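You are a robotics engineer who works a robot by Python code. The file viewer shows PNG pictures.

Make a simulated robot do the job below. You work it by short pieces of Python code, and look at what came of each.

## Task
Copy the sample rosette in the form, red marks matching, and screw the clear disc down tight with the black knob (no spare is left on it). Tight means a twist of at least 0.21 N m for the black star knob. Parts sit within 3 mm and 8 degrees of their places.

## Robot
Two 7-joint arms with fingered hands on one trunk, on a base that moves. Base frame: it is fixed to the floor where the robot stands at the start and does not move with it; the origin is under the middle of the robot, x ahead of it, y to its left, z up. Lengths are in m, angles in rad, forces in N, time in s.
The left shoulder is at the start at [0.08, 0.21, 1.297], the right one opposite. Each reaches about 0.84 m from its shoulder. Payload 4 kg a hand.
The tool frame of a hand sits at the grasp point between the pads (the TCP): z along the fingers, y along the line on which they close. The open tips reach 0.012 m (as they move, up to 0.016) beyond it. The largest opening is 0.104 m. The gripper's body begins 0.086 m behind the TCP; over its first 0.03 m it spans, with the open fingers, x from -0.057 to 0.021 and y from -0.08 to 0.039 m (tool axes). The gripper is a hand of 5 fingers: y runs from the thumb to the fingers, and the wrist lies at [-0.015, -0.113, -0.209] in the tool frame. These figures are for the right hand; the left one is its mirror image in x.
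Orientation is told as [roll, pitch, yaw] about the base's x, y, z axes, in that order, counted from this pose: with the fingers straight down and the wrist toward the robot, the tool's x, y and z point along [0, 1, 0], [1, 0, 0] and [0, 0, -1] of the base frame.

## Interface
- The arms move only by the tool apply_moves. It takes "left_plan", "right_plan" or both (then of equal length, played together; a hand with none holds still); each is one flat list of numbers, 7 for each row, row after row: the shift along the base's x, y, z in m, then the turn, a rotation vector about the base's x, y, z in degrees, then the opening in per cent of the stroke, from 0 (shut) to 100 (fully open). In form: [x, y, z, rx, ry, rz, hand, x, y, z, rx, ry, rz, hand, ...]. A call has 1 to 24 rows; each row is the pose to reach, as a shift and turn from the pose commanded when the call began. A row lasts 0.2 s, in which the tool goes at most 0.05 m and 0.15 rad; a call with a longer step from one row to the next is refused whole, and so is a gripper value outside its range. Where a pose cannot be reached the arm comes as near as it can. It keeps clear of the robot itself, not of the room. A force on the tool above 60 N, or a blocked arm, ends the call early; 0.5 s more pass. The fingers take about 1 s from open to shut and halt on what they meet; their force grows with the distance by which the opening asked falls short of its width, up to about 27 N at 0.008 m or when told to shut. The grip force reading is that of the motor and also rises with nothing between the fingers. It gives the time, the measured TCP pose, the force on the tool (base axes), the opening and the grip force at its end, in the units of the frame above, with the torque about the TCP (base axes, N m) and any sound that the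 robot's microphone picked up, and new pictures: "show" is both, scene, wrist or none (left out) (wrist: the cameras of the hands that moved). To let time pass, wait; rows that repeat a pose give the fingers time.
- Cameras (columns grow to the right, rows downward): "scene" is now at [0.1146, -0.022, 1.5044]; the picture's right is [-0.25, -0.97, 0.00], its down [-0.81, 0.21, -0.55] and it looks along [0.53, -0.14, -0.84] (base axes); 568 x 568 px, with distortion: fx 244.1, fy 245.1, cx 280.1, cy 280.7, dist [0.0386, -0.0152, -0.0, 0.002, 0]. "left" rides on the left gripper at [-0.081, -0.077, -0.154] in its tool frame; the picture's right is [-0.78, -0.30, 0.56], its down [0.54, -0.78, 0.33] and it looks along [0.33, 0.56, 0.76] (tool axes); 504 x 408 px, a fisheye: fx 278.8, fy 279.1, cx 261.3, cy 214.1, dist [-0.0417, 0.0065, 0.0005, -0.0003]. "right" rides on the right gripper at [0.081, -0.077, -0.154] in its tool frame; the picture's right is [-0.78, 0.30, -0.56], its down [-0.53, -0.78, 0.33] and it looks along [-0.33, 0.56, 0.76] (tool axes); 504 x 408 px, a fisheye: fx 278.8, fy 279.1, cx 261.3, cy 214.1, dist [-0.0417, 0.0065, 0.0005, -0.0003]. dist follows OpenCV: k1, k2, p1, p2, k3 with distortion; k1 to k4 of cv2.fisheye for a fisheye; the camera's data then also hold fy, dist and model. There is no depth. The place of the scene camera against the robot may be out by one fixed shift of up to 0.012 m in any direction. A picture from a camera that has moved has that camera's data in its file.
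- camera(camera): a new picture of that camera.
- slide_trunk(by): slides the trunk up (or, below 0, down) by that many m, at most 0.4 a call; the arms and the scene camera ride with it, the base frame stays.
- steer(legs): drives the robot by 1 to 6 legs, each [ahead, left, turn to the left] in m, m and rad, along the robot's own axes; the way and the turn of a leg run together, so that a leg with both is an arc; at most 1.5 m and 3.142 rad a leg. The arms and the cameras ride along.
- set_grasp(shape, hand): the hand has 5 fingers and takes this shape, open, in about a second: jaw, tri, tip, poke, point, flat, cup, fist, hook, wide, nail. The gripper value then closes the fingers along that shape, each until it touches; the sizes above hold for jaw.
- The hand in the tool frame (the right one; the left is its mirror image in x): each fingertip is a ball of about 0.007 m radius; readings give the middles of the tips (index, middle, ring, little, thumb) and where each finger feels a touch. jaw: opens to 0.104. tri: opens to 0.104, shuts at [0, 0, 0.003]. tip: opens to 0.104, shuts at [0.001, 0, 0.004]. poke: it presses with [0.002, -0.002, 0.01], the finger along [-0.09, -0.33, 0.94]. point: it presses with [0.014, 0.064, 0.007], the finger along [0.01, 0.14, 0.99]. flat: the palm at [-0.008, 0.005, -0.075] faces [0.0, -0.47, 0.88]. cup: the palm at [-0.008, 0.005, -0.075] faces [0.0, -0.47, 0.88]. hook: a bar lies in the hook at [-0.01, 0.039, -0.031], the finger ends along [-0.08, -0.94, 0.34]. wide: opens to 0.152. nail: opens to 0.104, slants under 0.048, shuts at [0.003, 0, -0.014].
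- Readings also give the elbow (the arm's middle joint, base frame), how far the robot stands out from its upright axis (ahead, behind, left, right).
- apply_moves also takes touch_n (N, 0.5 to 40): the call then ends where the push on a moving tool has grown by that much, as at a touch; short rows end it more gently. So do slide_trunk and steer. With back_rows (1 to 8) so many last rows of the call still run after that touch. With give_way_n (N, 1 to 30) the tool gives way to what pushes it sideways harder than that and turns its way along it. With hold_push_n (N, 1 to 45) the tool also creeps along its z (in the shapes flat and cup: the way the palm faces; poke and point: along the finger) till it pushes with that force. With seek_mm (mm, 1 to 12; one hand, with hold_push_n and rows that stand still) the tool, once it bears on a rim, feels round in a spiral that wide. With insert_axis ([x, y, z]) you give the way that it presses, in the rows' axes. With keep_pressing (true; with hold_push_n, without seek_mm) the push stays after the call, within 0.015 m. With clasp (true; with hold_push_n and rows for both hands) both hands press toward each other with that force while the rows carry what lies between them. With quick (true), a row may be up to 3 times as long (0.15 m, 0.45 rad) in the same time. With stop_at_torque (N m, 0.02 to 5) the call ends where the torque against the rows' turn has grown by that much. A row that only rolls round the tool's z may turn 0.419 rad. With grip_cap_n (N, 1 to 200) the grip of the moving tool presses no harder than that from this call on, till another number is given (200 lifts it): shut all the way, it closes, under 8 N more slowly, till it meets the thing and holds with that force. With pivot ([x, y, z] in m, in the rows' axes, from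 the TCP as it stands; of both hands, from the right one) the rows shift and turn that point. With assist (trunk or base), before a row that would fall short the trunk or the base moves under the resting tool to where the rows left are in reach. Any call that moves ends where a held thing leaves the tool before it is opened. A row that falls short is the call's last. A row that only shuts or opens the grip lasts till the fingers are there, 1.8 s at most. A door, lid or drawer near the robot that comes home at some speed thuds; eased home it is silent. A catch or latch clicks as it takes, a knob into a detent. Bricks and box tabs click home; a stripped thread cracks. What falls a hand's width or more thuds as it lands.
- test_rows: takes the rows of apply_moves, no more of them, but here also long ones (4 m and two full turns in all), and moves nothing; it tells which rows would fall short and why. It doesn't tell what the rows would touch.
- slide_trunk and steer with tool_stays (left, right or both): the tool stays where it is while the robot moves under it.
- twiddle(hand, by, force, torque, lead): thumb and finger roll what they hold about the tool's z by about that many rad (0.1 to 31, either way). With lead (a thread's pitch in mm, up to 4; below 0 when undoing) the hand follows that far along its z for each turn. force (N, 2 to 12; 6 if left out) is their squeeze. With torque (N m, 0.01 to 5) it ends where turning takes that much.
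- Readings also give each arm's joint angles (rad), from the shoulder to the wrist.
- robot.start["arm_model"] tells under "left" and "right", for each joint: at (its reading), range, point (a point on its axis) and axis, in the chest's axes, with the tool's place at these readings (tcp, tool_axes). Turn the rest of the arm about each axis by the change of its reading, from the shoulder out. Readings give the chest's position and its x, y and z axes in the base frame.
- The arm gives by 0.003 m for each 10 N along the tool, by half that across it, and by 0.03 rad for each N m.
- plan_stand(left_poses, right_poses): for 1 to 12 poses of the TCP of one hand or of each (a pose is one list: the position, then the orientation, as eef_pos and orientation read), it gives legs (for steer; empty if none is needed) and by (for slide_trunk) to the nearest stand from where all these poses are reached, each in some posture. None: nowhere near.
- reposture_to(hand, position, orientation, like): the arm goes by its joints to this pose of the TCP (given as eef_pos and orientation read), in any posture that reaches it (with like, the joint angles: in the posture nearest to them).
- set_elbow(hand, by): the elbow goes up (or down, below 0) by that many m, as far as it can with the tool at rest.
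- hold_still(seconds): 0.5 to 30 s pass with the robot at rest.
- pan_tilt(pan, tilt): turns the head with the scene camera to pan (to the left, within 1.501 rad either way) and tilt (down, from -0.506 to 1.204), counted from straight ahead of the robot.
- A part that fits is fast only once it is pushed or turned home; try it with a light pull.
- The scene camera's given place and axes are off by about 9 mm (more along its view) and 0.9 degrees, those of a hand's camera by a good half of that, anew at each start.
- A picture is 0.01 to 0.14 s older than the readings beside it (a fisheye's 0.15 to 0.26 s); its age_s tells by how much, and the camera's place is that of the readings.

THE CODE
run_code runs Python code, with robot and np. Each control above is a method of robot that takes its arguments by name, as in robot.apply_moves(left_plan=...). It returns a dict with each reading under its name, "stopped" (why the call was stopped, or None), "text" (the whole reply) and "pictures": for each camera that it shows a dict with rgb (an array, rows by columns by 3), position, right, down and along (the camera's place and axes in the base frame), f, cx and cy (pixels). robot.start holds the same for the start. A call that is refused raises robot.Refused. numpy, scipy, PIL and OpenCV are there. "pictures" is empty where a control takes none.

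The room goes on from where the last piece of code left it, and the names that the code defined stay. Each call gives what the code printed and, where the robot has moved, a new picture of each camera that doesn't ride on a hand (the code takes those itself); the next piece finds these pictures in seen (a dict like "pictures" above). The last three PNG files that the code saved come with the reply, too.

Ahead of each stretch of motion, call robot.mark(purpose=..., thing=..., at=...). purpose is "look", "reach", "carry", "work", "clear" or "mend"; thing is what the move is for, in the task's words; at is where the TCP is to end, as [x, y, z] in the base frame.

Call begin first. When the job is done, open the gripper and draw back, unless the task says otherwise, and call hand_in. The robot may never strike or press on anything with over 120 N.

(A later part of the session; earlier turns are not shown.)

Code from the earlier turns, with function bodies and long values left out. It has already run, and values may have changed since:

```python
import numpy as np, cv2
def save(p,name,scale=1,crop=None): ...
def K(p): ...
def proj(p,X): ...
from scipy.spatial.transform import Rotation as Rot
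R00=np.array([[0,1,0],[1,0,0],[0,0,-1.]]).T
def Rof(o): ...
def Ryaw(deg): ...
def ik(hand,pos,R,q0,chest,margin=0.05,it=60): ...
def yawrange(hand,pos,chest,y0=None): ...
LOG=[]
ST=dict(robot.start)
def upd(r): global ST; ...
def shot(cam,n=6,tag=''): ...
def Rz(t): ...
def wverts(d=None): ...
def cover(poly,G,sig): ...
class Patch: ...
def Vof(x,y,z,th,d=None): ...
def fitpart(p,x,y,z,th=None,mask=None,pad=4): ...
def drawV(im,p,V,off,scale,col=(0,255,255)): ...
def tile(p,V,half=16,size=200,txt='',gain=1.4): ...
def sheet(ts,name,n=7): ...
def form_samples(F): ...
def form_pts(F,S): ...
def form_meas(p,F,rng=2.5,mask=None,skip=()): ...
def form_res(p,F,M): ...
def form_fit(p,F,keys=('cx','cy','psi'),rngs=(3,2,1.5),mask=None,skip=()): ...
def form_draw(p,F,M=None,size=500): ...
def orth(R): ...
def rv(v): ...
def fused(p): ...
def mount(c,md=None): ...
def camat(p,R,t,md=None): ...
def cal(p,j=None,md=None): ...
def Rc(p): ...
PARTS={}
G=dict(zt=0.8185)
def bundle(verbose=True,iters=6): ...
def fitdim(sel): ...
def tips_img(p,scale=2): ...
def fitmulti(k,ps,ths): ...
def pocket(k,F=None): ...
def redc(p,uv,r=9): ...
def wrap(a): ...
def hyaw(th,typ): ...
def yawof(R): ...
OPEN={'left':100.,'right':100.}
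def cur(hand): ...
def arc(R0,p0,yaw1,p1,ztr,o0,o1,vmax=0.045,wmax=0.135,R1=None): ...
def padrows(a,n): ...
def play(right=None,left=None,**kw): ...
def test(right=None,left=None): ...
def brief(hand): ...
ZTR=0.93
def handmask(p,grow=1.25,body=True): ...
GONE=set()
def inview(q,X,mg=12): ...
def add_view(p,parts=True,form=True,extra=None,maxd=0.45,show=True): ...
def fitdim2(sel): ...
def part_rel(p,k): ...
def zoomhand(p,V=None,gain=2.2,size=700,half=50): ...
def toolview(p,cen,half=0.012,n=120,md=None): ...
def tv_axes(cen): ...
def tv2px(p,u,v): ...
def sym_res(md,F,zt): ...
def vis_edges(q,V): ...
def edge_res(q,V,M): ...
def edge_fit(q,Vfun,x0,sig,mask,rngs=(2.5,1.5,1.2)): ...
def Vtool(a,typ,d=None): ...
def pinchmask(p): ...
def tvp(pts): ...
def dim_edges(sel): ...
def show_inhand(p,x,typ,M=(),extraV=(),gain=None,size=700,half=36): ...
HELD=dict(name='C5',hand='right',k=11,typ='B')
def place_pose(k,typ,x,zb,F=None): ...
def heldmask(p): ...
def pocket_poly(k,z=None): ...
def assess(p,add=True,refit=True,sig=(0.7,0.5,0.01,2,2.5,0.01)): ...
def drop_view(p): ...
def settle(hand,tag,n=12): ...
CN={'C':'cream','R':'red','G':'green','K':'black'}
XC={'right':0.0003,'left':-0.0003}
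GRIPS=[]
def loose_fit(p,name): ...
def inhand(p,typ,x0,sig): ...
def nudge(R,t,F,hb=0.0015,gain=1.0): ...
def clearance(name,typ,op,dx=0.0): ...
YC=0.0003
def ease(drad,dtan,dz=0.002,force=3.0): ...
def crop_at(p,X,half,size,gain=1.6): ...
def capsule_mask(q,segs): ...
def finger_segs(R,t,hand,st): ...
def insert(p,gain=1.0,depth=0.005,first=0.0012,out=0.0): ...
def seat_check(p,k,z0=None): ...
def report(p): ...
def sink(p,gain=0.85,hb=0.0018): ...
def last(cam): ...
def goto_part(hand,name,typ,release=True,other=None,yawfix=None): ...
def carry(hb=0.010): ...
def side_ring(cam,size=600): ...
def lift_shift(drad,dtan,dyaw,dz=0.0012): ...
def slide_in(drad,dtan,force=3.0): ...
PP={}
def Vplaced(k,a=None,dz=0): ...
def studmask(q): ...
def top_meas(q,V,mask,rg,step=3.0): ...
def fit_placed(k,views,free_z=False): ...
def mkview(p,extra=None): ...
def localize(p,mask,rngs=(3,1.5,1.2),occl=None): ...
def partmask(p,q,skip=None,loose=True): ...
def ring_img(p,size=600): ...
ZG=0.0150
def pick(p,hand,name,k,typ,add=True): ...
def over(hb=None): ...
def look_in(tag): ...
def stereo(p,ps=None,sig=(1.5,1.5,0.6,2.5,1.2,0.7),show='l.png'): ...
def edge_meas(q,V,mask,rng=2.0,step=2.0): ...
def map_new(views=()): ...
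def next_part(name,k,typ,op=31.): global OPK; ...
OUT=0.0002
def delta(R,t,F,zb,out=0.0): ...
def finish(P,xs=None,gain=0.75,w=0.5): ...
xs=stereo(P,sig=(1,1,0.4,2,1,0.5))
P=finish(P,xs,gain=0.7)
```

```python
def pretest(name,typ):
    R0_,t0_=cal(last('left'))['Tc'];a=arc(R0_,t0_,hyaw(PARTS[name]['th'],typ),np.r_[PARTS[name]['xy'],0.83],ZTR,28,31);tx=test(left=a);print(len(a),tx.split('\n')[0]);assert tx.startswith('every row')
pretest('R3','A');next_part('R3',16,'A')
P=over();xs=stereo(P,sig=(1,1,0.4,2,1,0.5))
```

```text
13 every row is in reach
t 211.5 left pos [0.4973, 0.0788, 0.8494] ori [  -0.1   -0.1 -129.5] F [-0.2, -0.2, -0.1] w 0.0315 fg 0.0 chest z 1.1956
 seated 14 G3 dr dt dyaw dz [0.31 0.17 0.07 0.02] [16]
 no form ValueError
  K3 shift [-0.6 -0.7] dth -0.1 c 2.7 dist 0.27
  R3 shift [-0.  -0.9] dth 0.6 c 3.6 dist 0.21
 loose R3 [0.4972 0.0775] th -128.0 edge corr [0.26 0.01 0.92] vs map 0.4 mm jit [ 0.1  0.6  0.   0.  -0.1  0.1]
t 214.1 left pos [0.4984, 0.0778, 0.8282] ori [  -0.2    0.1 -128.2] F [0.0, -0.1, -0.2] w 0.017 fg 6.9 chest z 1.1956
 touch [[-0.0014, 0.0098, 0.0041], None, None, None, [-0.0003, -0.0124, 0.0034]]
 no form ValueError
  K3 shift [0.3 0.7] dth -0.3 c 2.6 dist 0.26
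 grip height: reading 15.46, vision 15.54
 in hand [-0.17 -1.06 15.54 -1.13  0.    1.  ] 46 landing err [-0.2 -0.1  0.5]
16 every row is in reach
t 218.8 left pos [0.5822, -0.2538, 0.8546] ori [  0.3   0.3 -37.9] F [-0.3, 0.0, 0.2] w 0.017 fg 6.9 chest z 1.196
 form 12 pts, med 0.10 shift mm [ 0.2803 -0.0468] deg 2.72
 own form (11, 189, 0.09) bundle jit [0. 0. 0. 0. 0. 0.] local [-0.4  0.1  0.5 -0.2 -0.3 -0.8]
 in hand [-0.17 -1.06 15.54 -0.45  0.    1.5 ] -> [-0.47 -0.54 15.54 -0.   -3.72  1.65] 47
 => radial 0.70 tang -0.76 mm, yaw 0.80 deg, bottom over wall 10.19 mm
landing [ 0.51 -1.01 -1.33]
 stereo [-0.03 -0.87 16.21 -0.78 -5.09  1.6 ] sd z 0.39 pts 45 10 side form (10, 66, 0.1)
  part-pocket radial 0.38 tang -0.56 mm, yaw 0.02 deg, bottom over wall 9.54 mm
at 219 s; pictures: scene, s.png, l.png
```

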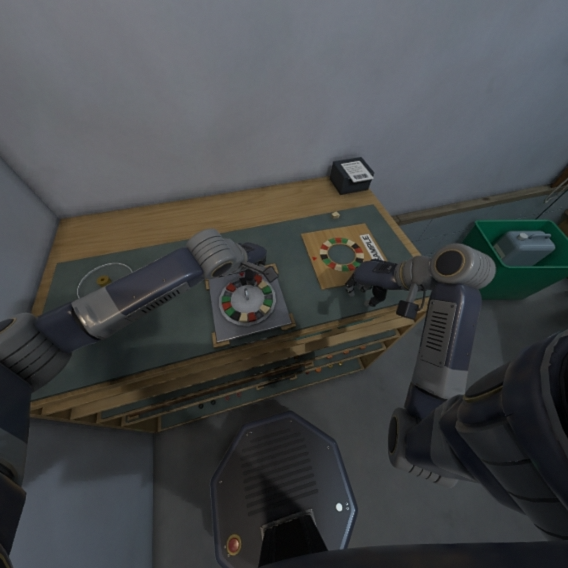

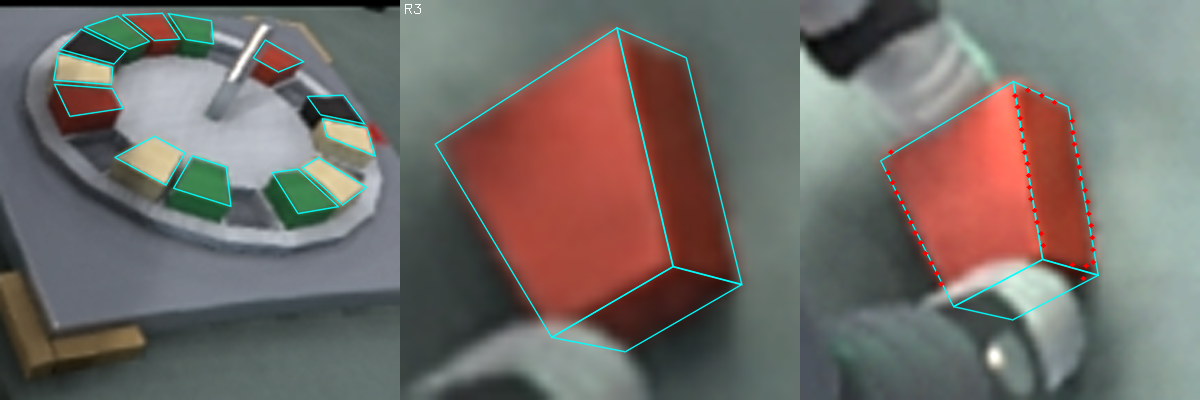

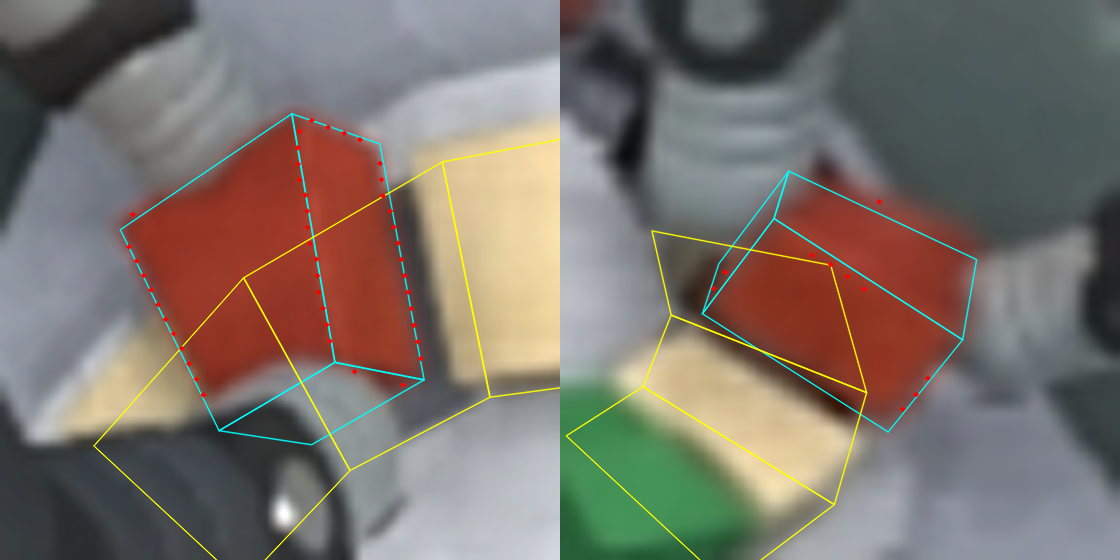

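```python
print(ST['left_elbow'],ST['left_joint angles'])
P=finish(P,xs,gain=0.6,w=0.3)
```

```text
[0.3933, 0.1101, 1.0482] [0.309, 1.063, -1.497, 1.489, 0.719, -1.037, 0.581]
 => radial 0.60 tang -0.70 mm, yaw 0.57 deg, bottom over wall 9.99 mm
 cmd [ 0.07  0.48 -8.19] [0. 0. 0.]
t 220.3 left pos [0.5821, -0.2533, 0.847] ori [  0.2   0.3 -37.9] F [-1.2, -0.3, 0.2] w 0.017 fg 7.0 chest z 1.196
 own form (11, 185, 0.08)
 move error [ 0.48  0.59 -0.36] [ 0.01  0.03 -0.03]
 => radial 0.36 tang 0.48 mm, yaw 0.54 deg, bottom over wall 1.44 mm
 stereo [-0.67 -1.59 15.8   0.18 -3.43  1.53] sd z 0.19 pts 25 12 side form (10, 66, 0.12)
  part-pocket radial -0.57 tang 0.26 mm, yaw 0.97 deg, bottom over wall 1.38 mm
 => radial -0.10 tang 0.37 mm, yaw 0.75 deg, bottom over wall 1.41 mm
 cmd [ 0.   -0.29 -0.21] [0. 0. 0.]
STOPPED: stopped in row 4 (left hand): the force on the tool changed by as much as was asked; the commanded pose now lies on the row's line, as far along as the tool got
t 221.8 left pos [0.5822, -0.2533, 0.8411] ori [  0.3   0.3 -37.9] F [0.0, 0.0, 0.5] w 0.0172 fg 7.3 chest z 1.1959
 own form (13, 182, 0.08)
 move error [ 0.32 -0.45 -4.44] [ 0.01 -0.04 -0.  ] tips over wall 1.51
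 stereo [-0.97 -1.59 14.98 -0.74 -0.76  0.71] sd z 0.40 pts 24 7 side form (9, 63, 0.12)
  part-pocket radial 0.30 tang 0.06 mm, yaw 0.08 deg, bottom over wall -2.47 mm
at 222 s; pictures: scene, l.png
```

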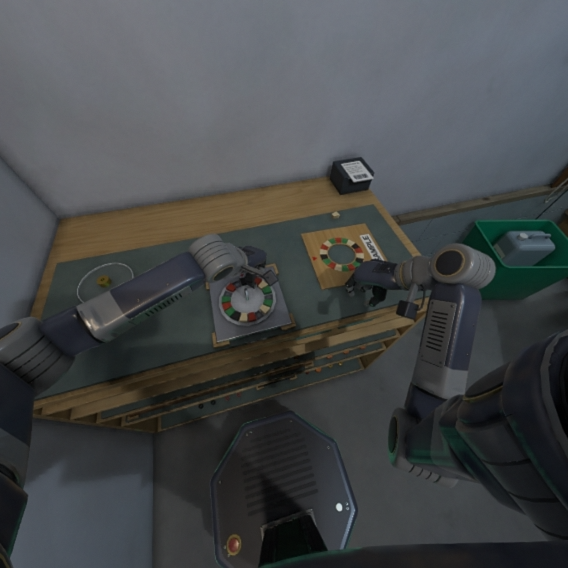

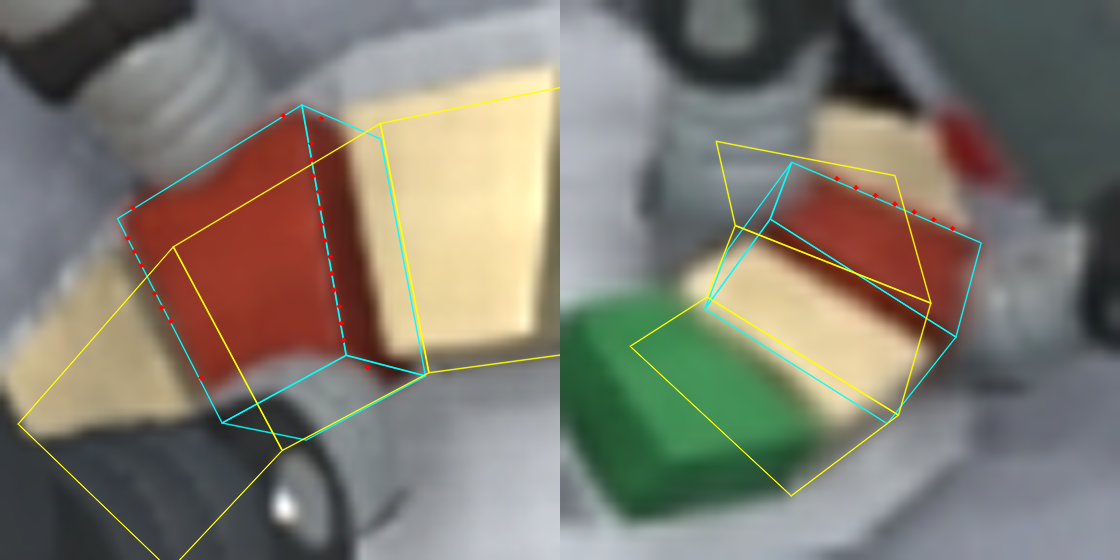

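```python
pretest('G1','A');next_part('G1',1,'A')
P=over();xs=stereo(P,sig=(1,1,0.3,2,1,0.5))
```

```text
15 every row is in reach
t 227.9 left pos [0.7753, -0.1289, 0.8477] ori [-0.3  0.1 46.3] F [0.5, -0.1, 0.5] w 0.0289 fg 0.1 chest z 1.196
 seated 16 R3 dr dt dyaw dz [ 0.2  -0.09  0.06 -1.02] [12]
 no form ValueError
  G1 shift [-1.1  0.3] dth -2.9 c 3.0 dist 0.21
 loose G1 [ 0.7751 -0.1299] th 46.4 edge corr [ 0.1  -0.56  2.65] vs map 0.5 mm jit [ 0.8 -0.1 -0.1 -0.  -0.1  0. ]
t 230.6 left pos [0.7746, -0.1282, 0.8298] ori [ 0.2 -0.2 46.8] F [0.1, -0.3, 0.5] w 0.0137 fg 7.1 chest z 1.196
 touch [[-0.0012, 0.0089, 0.0046], None, None, None, [-0.0001, -0.0128, 0.0028]]
 no form ValueError
 grip height: reading 16.69, vision 16.69
 in hand [-0.64 -1.58 16.69 -0.1   0.    1.  ] 46 landing err [0.  1.3 1.7]
Traceback (most recent call last):
  File "code89", line 2, in <module>
    pretest('G1','A');next_part('G1',1,'A')
                      ~~~~~~~~~^^^^^^^^^^^^
  File "code75", line 14, in next_part
    try: g=pick(P,'left',name,k,typ)
           ~~~~^^^^^^^^^^^^^^^^^^^^^
  File "code72", line 33, in pick
    assert 0.016<ST[hand+'_grip_width']<0.023 and abs(x[0])<3.5 and abs(x[3])<8
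           ^^^^^^^^^^^^^^^^^^^^^^^^^^^^^^^^^^^^^^^^^^^^^^^^^^^^^^^^^^^^^^^^^^^^
AssertionError
at 231 s; pictures: scene, s.png
```

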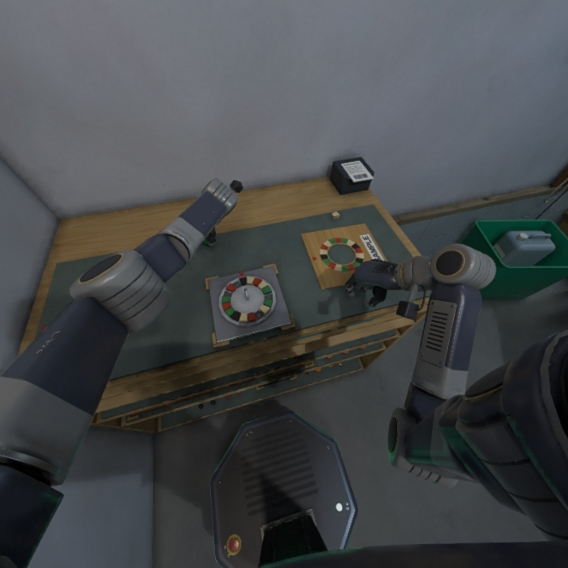

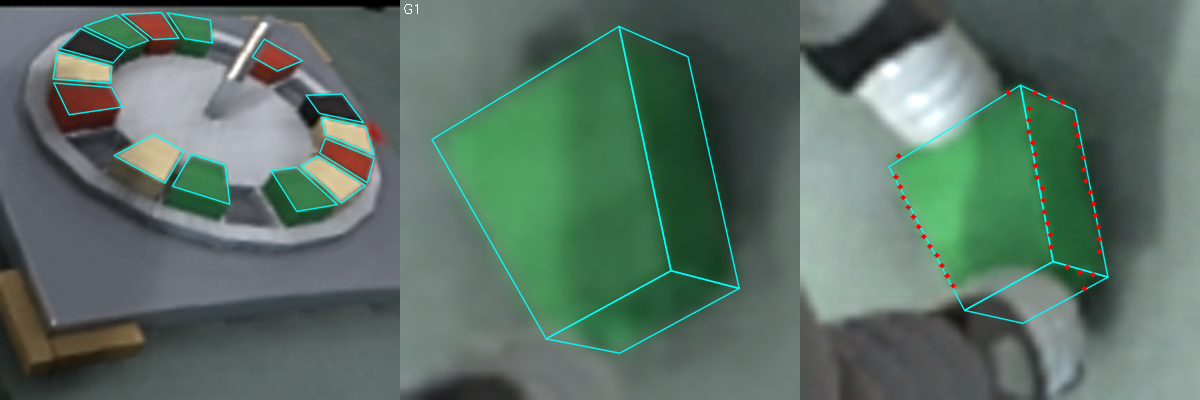

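```python
for p in LOG:
    if p['tag'].startswith('grip'):
        f=np.array(p['st'][p['cam']+'_fingertips']);print(p['tag'],p['cam'],'tips apart %.1f'%((f[0,1]-f[4,1])*1e3),'w',p['st'][p['cam']+'_grip_width'],'z %.1f'%((fused(p)[1][2]-G['zt'])*1e3))
ims=[]
for tag in ('grip G3','grip G2','grip G1'):
    p=[p for p in LOG if p['tag']==tag][-1];ims.append(np.clip(toolview(p,[0,0,0.004],0.025,480)*1.6,0,255).astype(np.uint8))
save(np.hstack(ims),'r.png')
```

```text
grip C5 right tips apart 32.2 w 0.0191 z 15.0
grip C5 right tips apart 32.2 w 0.0191 z 15.0
grip K4 right tips apart 31.8 w 0.0193 z 13.3
grip G5 right tips apart 33.3 w 0.0188 z 13.6
grip C2 right tips apart 33.0 w 0.0182 z 12.7
grip R4 right tips apart 32.6 w 0.018 z 15.2
grip C3 right tips apart 33.7 w 0.0188 z 14.9
grip C1 right tips apart 32.7 w 0.0182 z 14.5
grip G4 left tips apart 32.1 w 0.0169 z 14.5
grip R2 left tips apart 33.0 w 0.0189 z 15.0
grip R1 left tips apart 32.5 w 0.0194 z 15.5
grip G2 left tips apart 32.1 w 0.0206 z 16.2
grip K2 left tips apart 32.9 w 0.018 z 15.0
grip G3 left tips apart 30.6 w 0.0195 z 15.2
grip R3 left tips apart 33.3 w 0.017 z 15.5
grip G1 left tips apart 31.9 w 0.0137 z 16.7
at 231 s; pictures: r.png
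```

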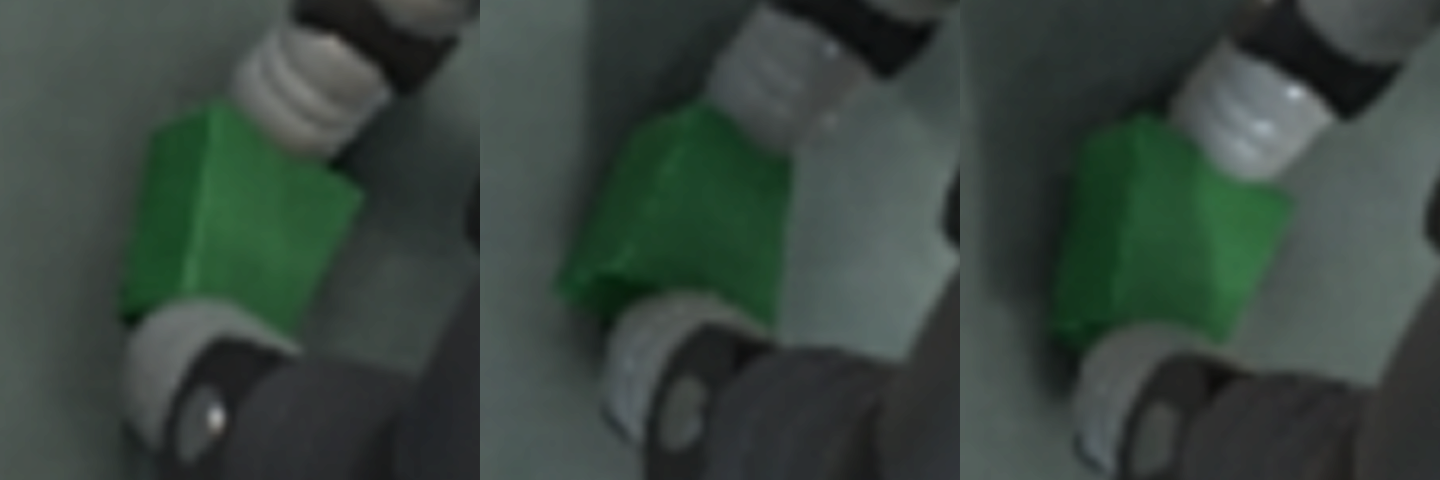

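```python
import inspect
g=last('left');x,M,sd=inhand(g,'A',[0,-1,16.1,0,0,1.0],[2,1,0.01,4,0.01,0.01]);x[3]*=0.4;x[5]=1.5;HELD['x']=x;print(x)
R0_,t0_=cal(g)['Tc'];a=arc(R0_,t0_,hyaw(pocket(1)[1],'A'),np.r_[pocket(1)[0],0.85],ZTR,0,0);tx=test(left=a);print(len(a),tx.split('\n')[0]);assert tx.startswith('every row')
P=over();xs=stereo(P,sig=(1,1,0.5,2,1,0.5))
```

```text
[-0.924  -1.8569 16.1001 -0.0528  0.0005  1.5   ]
9 every row is in reach
t 233.3 left pos [0.5892, -0.1965, 0.854] ori [ 0.1  0.  21.5] F [-0.5, -0.1, 0.0] w 0.0138 fg 7.3 chest z 1.1959
 form 7 pts, med 0.07 shift mm [-0.1468 -0.1342] deg 1.80
 own form (7, 223, 0.31) bundle jit [0. 0. 0. 0. 0. 0.] local [0.1 0.4 0.4 0.5 0.6 0.4]
 in hand [-0.92 -1.86 16.1  -0.05  0.    1.5 ] -> [-1.75 -1.38 16.1   0.33  1.49  1.14] 46
 => radial -0.69 tang -0.59 mm, yaw 0.55 deg, bottom over wall 9.46 mm
landing [-2.07 -0.85 -2.04]
 stereo [-1.55 -1.3  16.5   0.29  1.65  0.82] sd z 0.49 pts 45 12 side form (11, 91, 0.07)
  part-pocket radial -0.55 tang -0.36 mm, yaw 0.50 deg, bottom over wall 9.06 mm
at 233 s; pictures: scene, l.png
```

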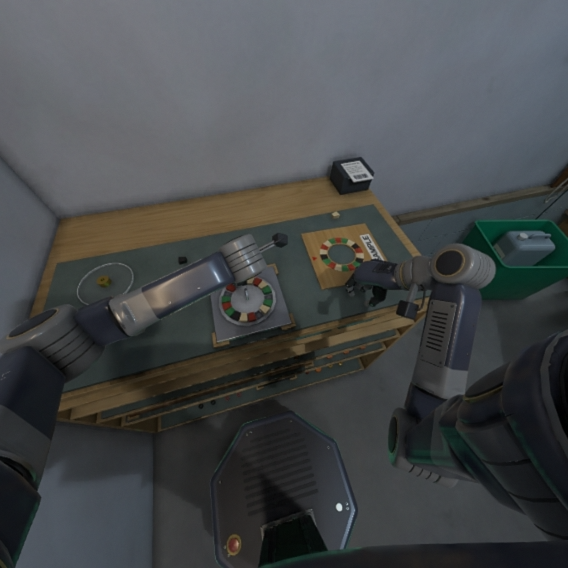

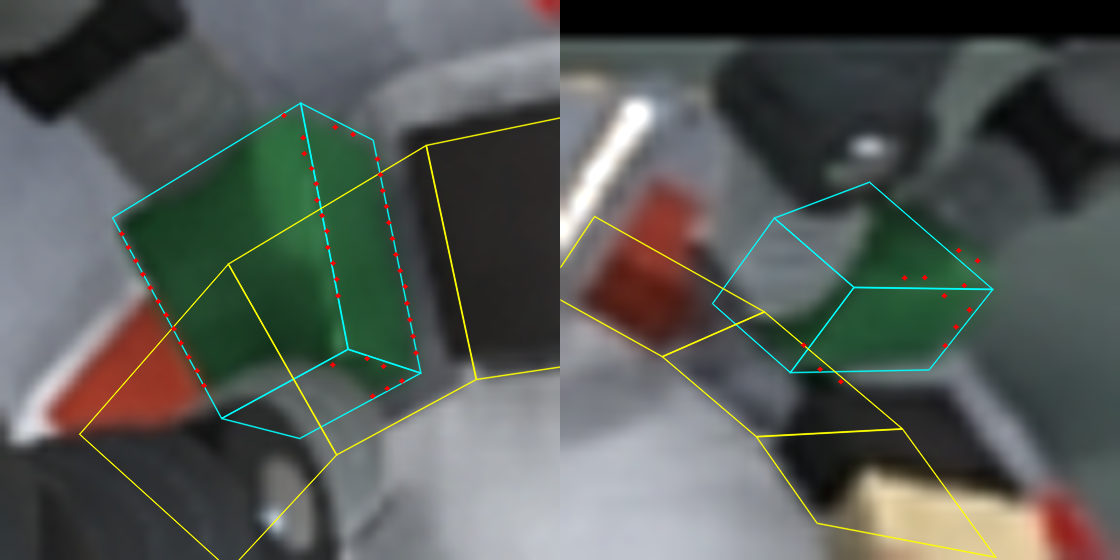

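```python
P=finish(P,xs,gain=0.6,w=0.3)
```

```text
=> radial -0.65 tang -0.52 mm, yaw 0.54 deg, bottom over wall 9.34 mm
 cmd [ 0.36  0.47 -7.54] [0. 0. 0.]
t 234.7 left pos [0.5905, -0.1956, 0.8481] ori [ 0.1  0.  21.5] F [0.0, 0.4, 0.1] w 0.0138 fg 7.0 chest z 1.1969
 own form (7, 214, 0.42)
 move error [1.06 0.6  0.93] [ 0.01 -0.04  0.09]
 => radial 1.08 tang -0.04 mm, yaw 0.62 deg, bottom over wall 2.73 mm
 stereo [-1.44 -1.67 16.22  0.77  1.42  1.04] sd z 0.20 pts 29 8 side form (11, 92, 0.06)
  part-pocket radial 0.76 tang 0.18 mm, yaw 1.08 deg, bottom over wall 2.73 mm
 => radial 0.92 tang 0.07 mm, yaw 0.85 deg, bottom over wall 2.73 mm
 cmd [-0.37 -0.21 -1.53] [ 0.    0.   -0.85]
STOPPED: stopped in row 4 (left hand): the force on the tool changed by as much as was asked; the commanded pose now lies on the row's line, as far along as the tool got
t 236.0 left pos [0.5909, -0.1975, 0.8444] ori [ 0.2  0.  20.5] F [0.7, -0.1, 0.4] w 0.0146 fg 6.9 chest z 1.1969
 own form (7, 209, 0.42)
 move error [ 0.27 -0.6  -1.86] [ 0.04  0.04 -0.14] tips over wall 4.56
 stereo [-1.09 -1.6  15.62  2.42  3.23  0.41] sd z 0.55 pts 28 7 side form (11, 93, 0.06)
  part-pocket radial 0.55 tang 0.18 mm, yaw 1.73 deg, bottom over wall -0.05 mm
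at 236 s; pictures: scene, l.png
```

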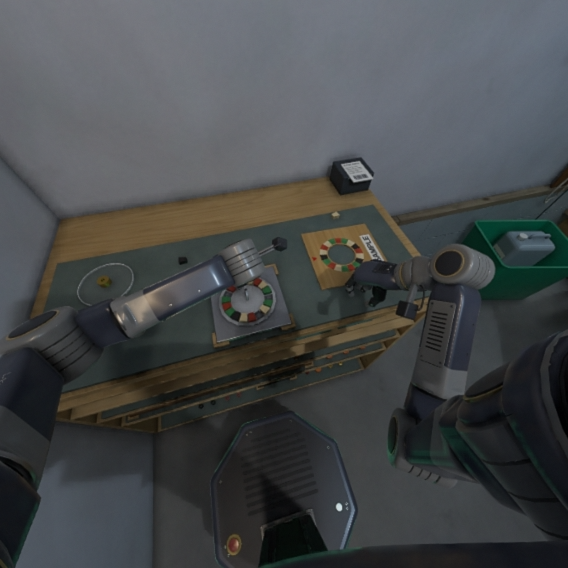

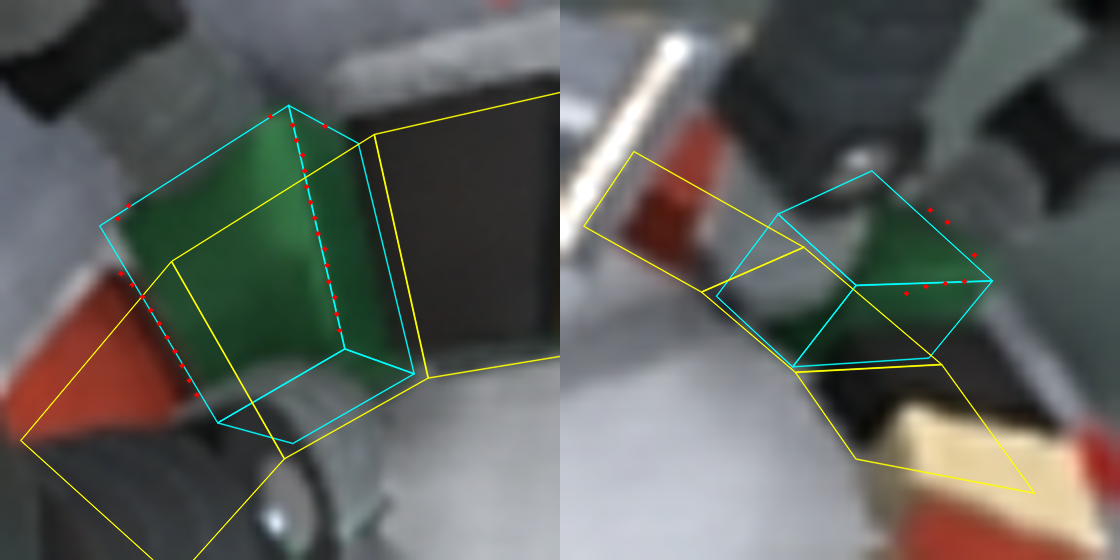

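```python
Ph=[p for p in LOG if p['tag']=='hover pocket 1'][-1]
x,M,sd=inhand(Ph,'A',[-1.9,-1.6,15.6,0.3,1,1.2],(1,1.2,0.01,2,1.0,0.3));print(x);HELD['x']=x;report(P)
q=cal(P);R,t=q['Tc'];V=Vtool(x,'A')@R.T+t
im,off,s=crop_at(P,V.mean(0),48,960,2.6);drawV(im,q,V,off,s)
for kk in (17,0,2): cv2.polylines(im,[np.round(((proj(q,Vplaced(kk)[4:])-off+.5)*s-.5)*16).astype(np.int32)],True,(255,0,255),1,cv2.LINE_AA,4)
for kk in (17,0,1,2,3): cv2.polylines(im,[np.round(((proj(q,pocket_poly(kk))-off+.5)*s-.5)*16).astype(np.int32)],True,(255,255,0),1,cv2.LINE_AA,4)
save(im,'l.png');save(ring_img(P,800),'r.png')
```

```text
[-2.0077 -1.4784 15.6003  0.2979  1.7984  1.1042]
 => radial 0.53 tang -0.99 mm, yaw -0.38 deg, bottom over wall -0.04 mm
at 236 s; pictures: l.png, r.png
```

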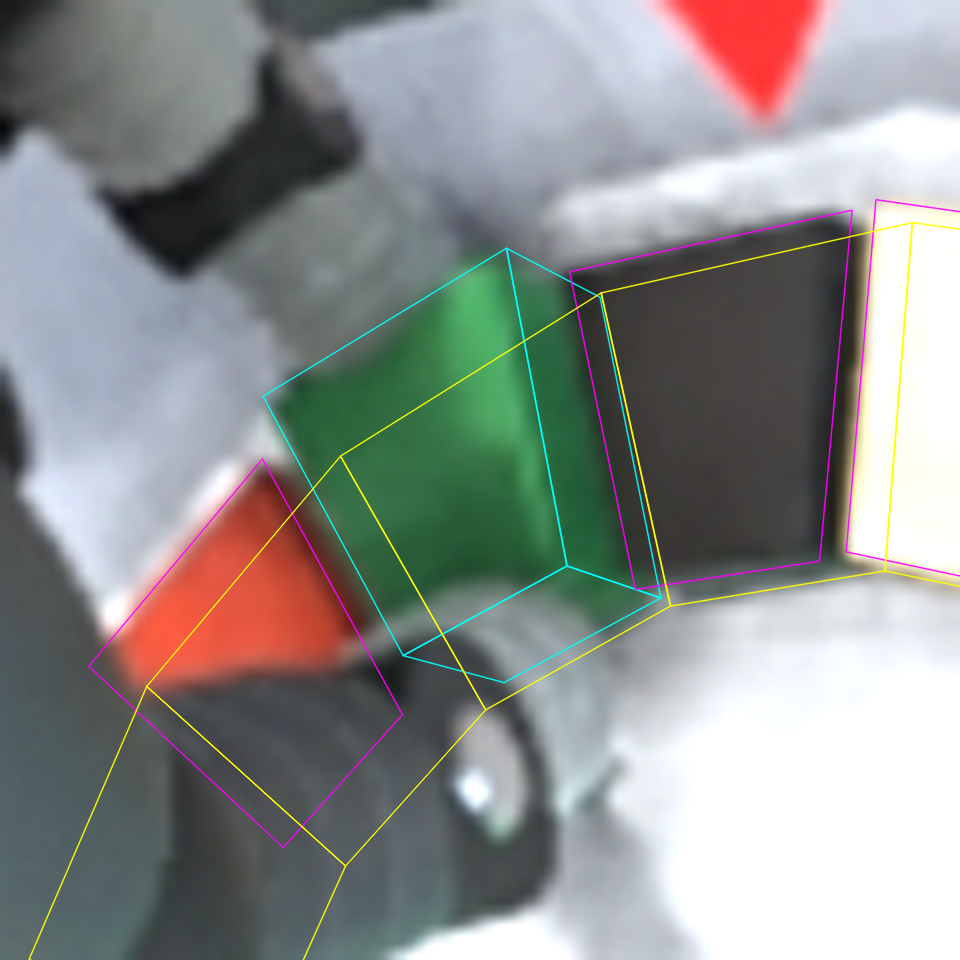

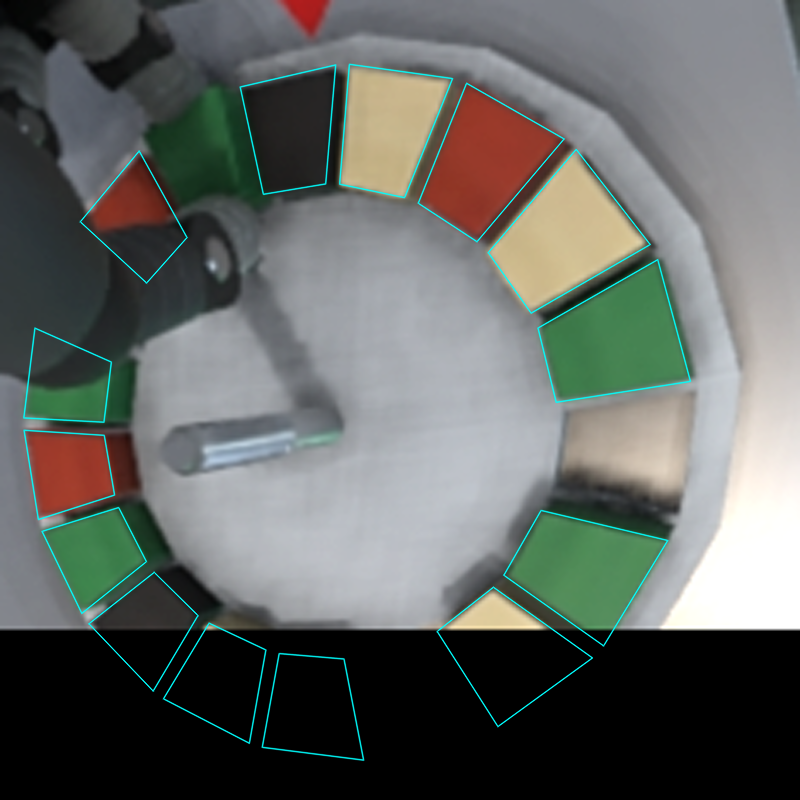

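```python
HELD['x'][0]+=0.15;tb=cal(P)['Tc'][1]
P=lift_shift(-0.2,0.5,0.0,dz=0.001);print(Rz(-pocket(1)[1])@(cal(P)['Tc'][1]-tb)*1e3);report(P);xs=stereo(P,sig=(0.3,0.5,0.1,0.7,0.4,0.3))
```

```text
t 237.1 left pos [0.5894, -0.1954, 0.8456] ori [ 0.2  0.1 20.5] F [-0.3, 0.5, 0.2] w 0.0146 fg 7.1 chest z 1.1969
 own form (7, 214, 0.39)
[-0.4209  1.1666  0.3853]
 => radial 0.09 tang 0.35 mm, yaw -0.40 deg, bottom over wall 0.34 mm
 stereo [-1.66 -2.05 15.6   0.9   1.82  1.05] sd z 0.14 pts 31 6 side form (11, 91, 0.07)
  part-pocket radial -0.47 tang 0.55 mm, yaw 0.20 deg, bottom over wall 0.35 mm
at 237 s; pictures: scene, l.png
```

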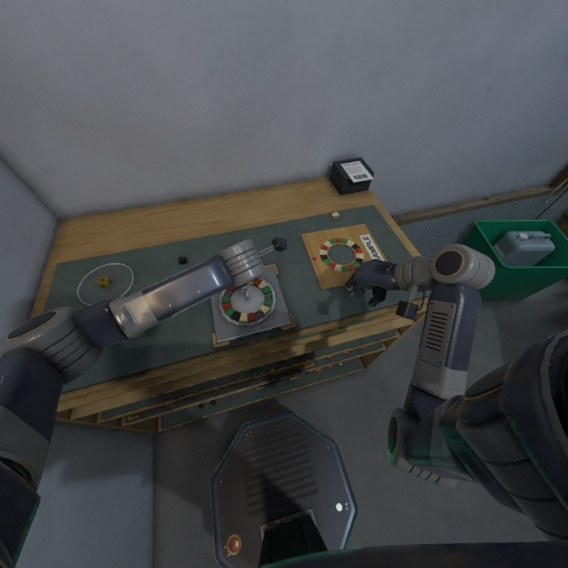

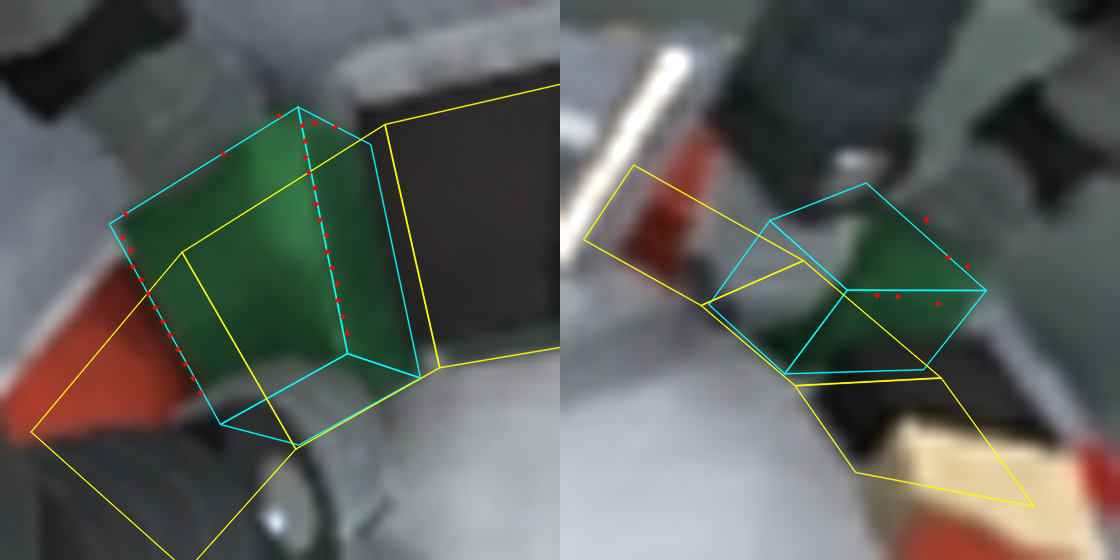

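```python
HELD['x']=(HELD['x']+xs)/2;report(P)
P=insert(P,0.35,first=0.0003,depth=0.0065)
```

```text
=> radial -0.19 tang 0.45 mm, yaw -0.10 deg, bottom over wall 0.35 mm
 cmd [ 0.18 -0.1  -0.05] [0. 0. 0.]
STOPPED: stopped in row 4 (left hand): the force on the tool changed by as much as was asked; the commanded pose now lies on the row's line, as far along as the tool got
t 238.6 left pos [0.5899, -0.1969, 0.8424] ori [ 0.2  0.  20.5] F [0.4, -0.1, -0.1] w 0.0146 fg 7.5 chest z 1.1968
 own form (7, 209, 0.4)
 move error [-0.01 -0.39 -2.88] [-0.02 -0.12  0.04] tips over wall 2.02
 stereo [-1.34 -2.29 15.3   1.92  3.27  0.57] sd z 0.47 pts 29 9 side form (10, 90, 0.06)
  part-pocket radial -0.60 tang 0.60 mm, yaw 1.25 deg, bottom over wall -2.27 mm
at 239 s; pictures: scene, l.png
```

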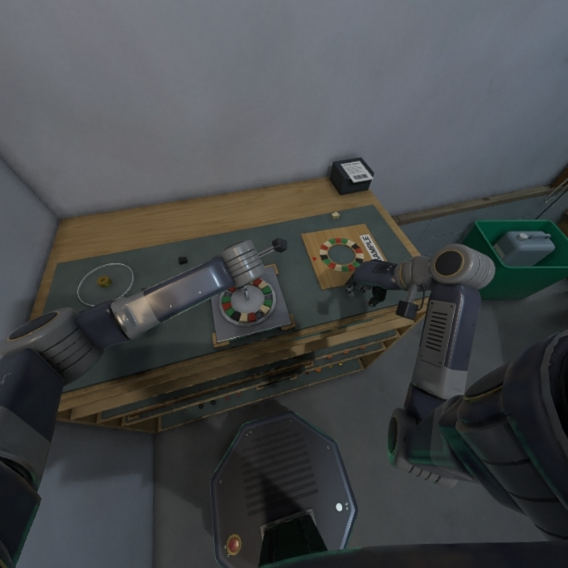

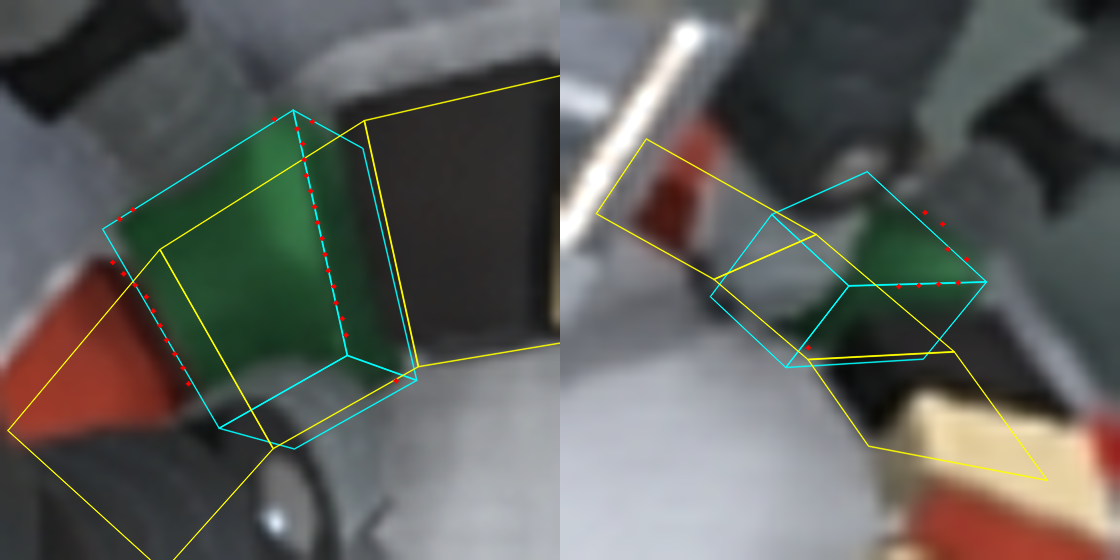

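```python
def pick(p,hand,name,k,typ,add=True,tol=0.006,tolth=0.2):
    if add: add_view(p,maxd=0.32,form=False);bundle(False,3)
    xy,th,R,t,a=loose_fit(p,name);dpos=np.linalg.norm(xy-PARTS[name]['xy']);print(' loose',name,xy,'th %.1f'%np.degrees(th),'edge corr',a.round(2),'vs map %.1f mm'%(dpos*1e3))
    t1=tile(cal(p),Vof(*xy,G['zt'],th),24,400,name,2.0);save(t1,'s.png')
    assert dpos<tol and abs(wrap(th-PARTS[name]['th']))<tolth
    R1=Rz(hyaw(th,typ))@R00;tgt=np.r_[xy-R1[:2,1]*YC-R1[:2,0]*XC[hand],G['zt']+ZG];d=tgt-t;Rd=np.degrees(Rot.from_matrix(R1@R.T).as_rotvec())
    robot.mark(purpose='reach',thing=CN[name[0]]+' part',at=tgt.round(4).tolist());o=OPEN[hand]
    rows=[[*d[:2]*0.9,d[2]*0.45,*Rd*0.9,o],[*d[:2],d[2]*0.85,*Rd,o],[*d,*Rd,o],[*d,*Rd,0]]
    r=play(**{hand:rows},grip_cap_n=7);g=settle(hand,'grip '+name,12);brief(hand);print(' touch',ST.get(hand+'_touch'))
    HELD.update(name=name,hand=hand,k=k,typ=typ,x=np.array([0,0.3,ZG*1e3,0,0,0]));GONE.add(name)
    add_view(g,extra=heldmask(g),maxd=0.36,form=False);bundle(False,3);tg=cal(g)['Tc'][1]
    z=(tg[2]-G['zt'])*1e3;z=0.7*z+0.3*ZG*1e3;print(' grip height: reading %.2f, used %.2f'%((fused(g)[1][2]-G['zt'])*1e3,z))
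    x,M,sd=inhand(g,typ,[0,0.3,z,0,0,1.0],[2,1,0.01,4,0.01,0.01]);HELD['x']=x;GRIPS.append((hand,name,typ,x.copy()));print(' in hand',x.round(2),len(M),'landing err',((tg-tgt)*1e3).round(1))
    save(np.hstack([t1,show_inhand(g,x,typ,M,size=400)]),'s.png');f=np.array(ST[hand+'_fingertips'])
    assert 0.029<f[0,1]-f[4,1]<0.036 and abs(x[0])<3.5 and abs(x[3])<8
    HELD['x'][3]*=0.4;HELD['x'][5]=1.5;return g
def over(hb=None):
    k=HELD['k'];hb=hb or 0.012
    p=carry(hb);hm=heldmask(p);n=localize(p,handmask(p)|hm|partmask(p,cal(p)),occl=hm);print(' own form',n,'local',(p['j']*1e3).round(1))
    x,Mi,sd=inhand(p,HELD['typ'],HELD['x'],(1,1.2,0.01,2,1.0,0.5));print(' in hand',HELD['x'].round(2),'->',x.round(2),len(Mi));HELD['x']=x;report(p)
    print('landing',((cal(p)['Tc'][1]-HELD['tp'])*1e3).round(2));return p
# refine the seated parts with the close view from above
vs=[mkview(P,heldmask(P))]
Rx=shot('right',8,'side');localize(Rx,handmask(Rx)|partmask(Rx,cal(Rx)))
for k in (0,17,16,15,14,12): a,n=fit_placed(k,vs);print(k,PP[k].round(2),a[:3].round(2),n)
pretest('K3','B');next_part('K3',10,'B')
P=over();xs=stereo(P,sig=(1,1,0.3,2,1,0.5))
```

```text
0 [-0.75 -0.94 -0.59] [-0.53  0.23  0.52] [29]
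17 [-0.1   0.06 -0.22] [-0.39  0.14  0.1 ] [54]
16 [-0.16 -0.77 -0.12] [0.39 0.36 0.25] [58]
15 [-0.48  0.47  0.98] [-0.41  0.43  0.44] [61]
14 [0.3  0.16 0.1 ] [0.29 0.18 0.5 ] [53]
12 [0.4  0.19 0.05] [0.55 0.01 0.33] [43]
12 every row is in reach
t 243.7 left pos [0.6331, 0.0461, 0.85] ori [-0.2  0.4 74.7] F [-0.5, -0.4, 0.5] w 0.0328 fg 0.0 chest z 1.1962
 seated 1 G1 dr dt dyaw dz [-0.19  0.36  0.19 -0.1 ] [11]
  K1 shift [-0.5 -0.2] dth -2.2 c 2.1 dist 0.18
  K3 shift [-0.4  0.4] dth -1.4 c 2.3 dist 0.21
 loose K3 [0.6316 0.0464] th -106.0 edge corr [-0.59 -0.2  -0.33] vs map 0.8 mm
t 246.5 left pos [0.6313, 0.0463, 0.8273] ori [-0.1  0.  74.1] F [0.0, 1.0, 0.2] w 0.0179 fg 7.2 chest z 1.1969
 touch [[0.0003, 0.0106, 0.004], None, None, None, [-0.0003, -0.0108, 0.0031]]
  K1 shift [-0.8  0.5] dth -1.4 c 1.9 dist 0.16
 grip height: reading 14.55, used 14.78
 in hand [ 0.21 -0.45 14.78  2.11 -0.    1.  ] 31 landing err [-0.1  0.1 -0.3]
12 every row is in reach
t 250.0 left pos [0.4845, -0.2389, 0.856] ori [ 0.  -0.2 20.7] F [1.1, -0.3, -0.6] w 0.0179 fg 7.0 chest z 1.1959
 own form (8, 187, 0.08) local [ 0.5  0.  -0.1 -0.2  0.1 -0. ]
 in hand [ 0.21 -0.45 14.78  0.84 -0.    1.5 ] -> [-0.57 -0.13 14.78  2.07 -0.76  1.41] 51
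 => radial -0.46 tang 1.41 mm, yaw 1.46 deg, bottom over wall 12.10 mm
landing [-0.18 -1.32  0.1 ]
 stereo [-0.47 -0.01 14.88  2.01 -0.76  1.07] sd z 0.31 pts 51 25 side form (10, 74, 0.09)
  part-pocket radial -0.64 tang 1.32 mm, yaw 1.39 deg, bottom over wall 12.00 mm
at 250 s; pictures: scene, s.png, l.png
```

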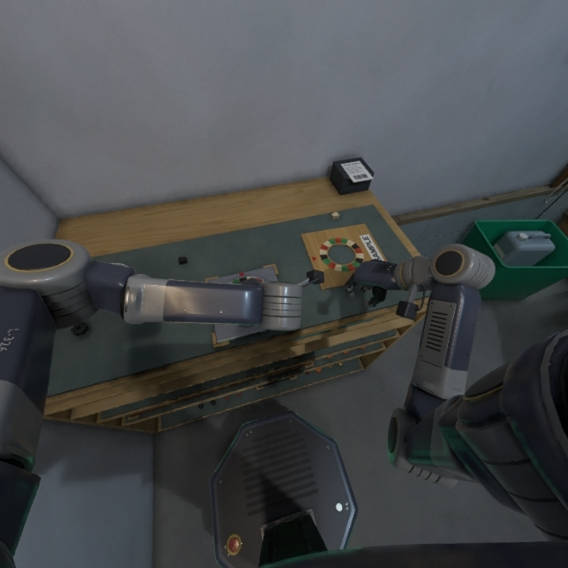

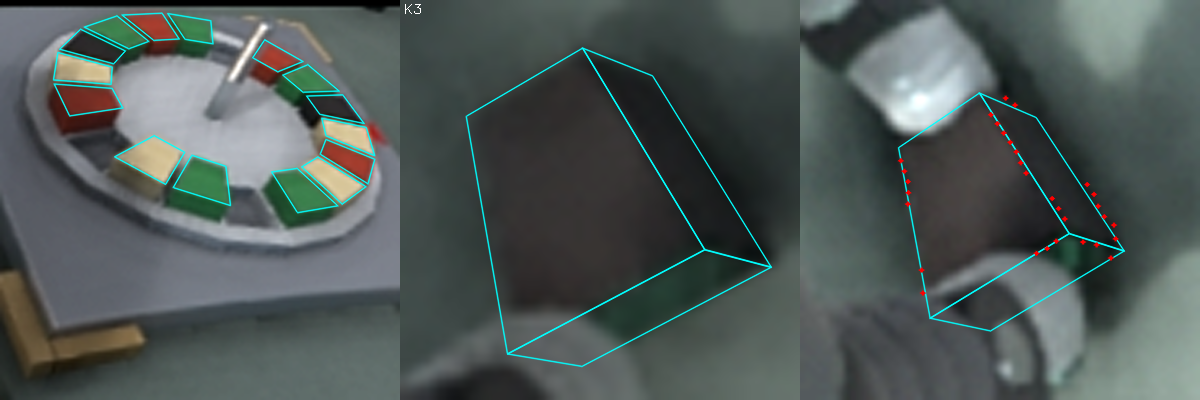

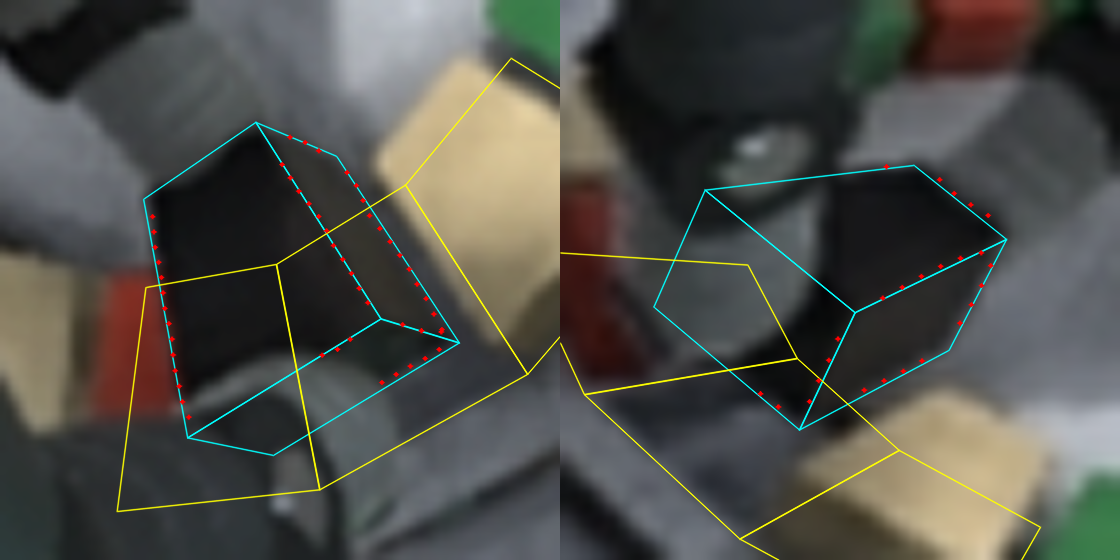

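```python
PP[0]=np.array([-0.5,0.1,0.3]);PP[16]=np.array([0.35,0.25,0.2]);PP[17]=np.array([-0.35,0.1,0.0])
print(ST['left_elbow'],ST['left_joint angles'])
P=finish(P,xs,gain=0.6)
```

```text
[0.4423, 0.023, 1.1265] [-0.026, 1.316, -1.822, 1.662, 0.737, -1.702, 2.138]
 => radial -0.55 tang 1.37 mm, yaw 1.42 deg, bottom over wall 12.05 mm
 cmd [ -0.71   0.6  -10.25] [ 0.    0.   -1.42]
t 251.4 left pos [0.4842, -0.2391, 0.8458] ori [ 0.1 -0.1 19.3] F [-0.3, -1.0, -0.7] w 0.0179 fg 6.9 chest z 1.1959
 own form (7, 160, 0.05)
 move error [-0.16  0.04  0.25] [0.09 0.06 0.07]
 => radial 0.05 tang 0.42 mm, yaw 0.07 deg, bottom over wall 2.05 mm
 stereo [-0.6  -0.23 14.79  1.33 -1.21  1.09] sd z 0.19 pts 30 16 side form (10, 74, 0.06)
  part-pocket radial 0.20 tang 0.57 mm, yaw -0.64 deg, bottom over wall 2.09 mm
 => radial 0.12 tang 0.49 mm, yaw -0.28 deg, bottom over wall 2.07 mm
 cmd [-0.15  0.26 -0.87] [0. 0. 0.]
STOPPED: stopped in row 4 (left hand): the force on the tool changed by as much as was asked; the commanded pose now lies on the row's line, as far along as the tool got
t 252.8 left pos [0.4833, -0.2376, 0.8416] ori [ 0.1 -0.2 19.4] F [-0.4, -0.2, 0.3] w 0.0179 fg 7.5 chest z 1.1959
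 own form (6, 168, 0.08)
 move error [ 0.49  0.02 -3.85] [-0.   -0.01  0.05] tips over wall 1.16
 stereo [-1.18 -0.61 14.48  2.01 -2.5   0.05] sd z 0.54 pts 26 4 side form (9, 74, 0.07)
  part-pocket radial 0.00 tang 1.23 mm, yaw 0.09 deg, bottom over wall -2.32 mm
at 253 s; pictures: scene, l.png
```

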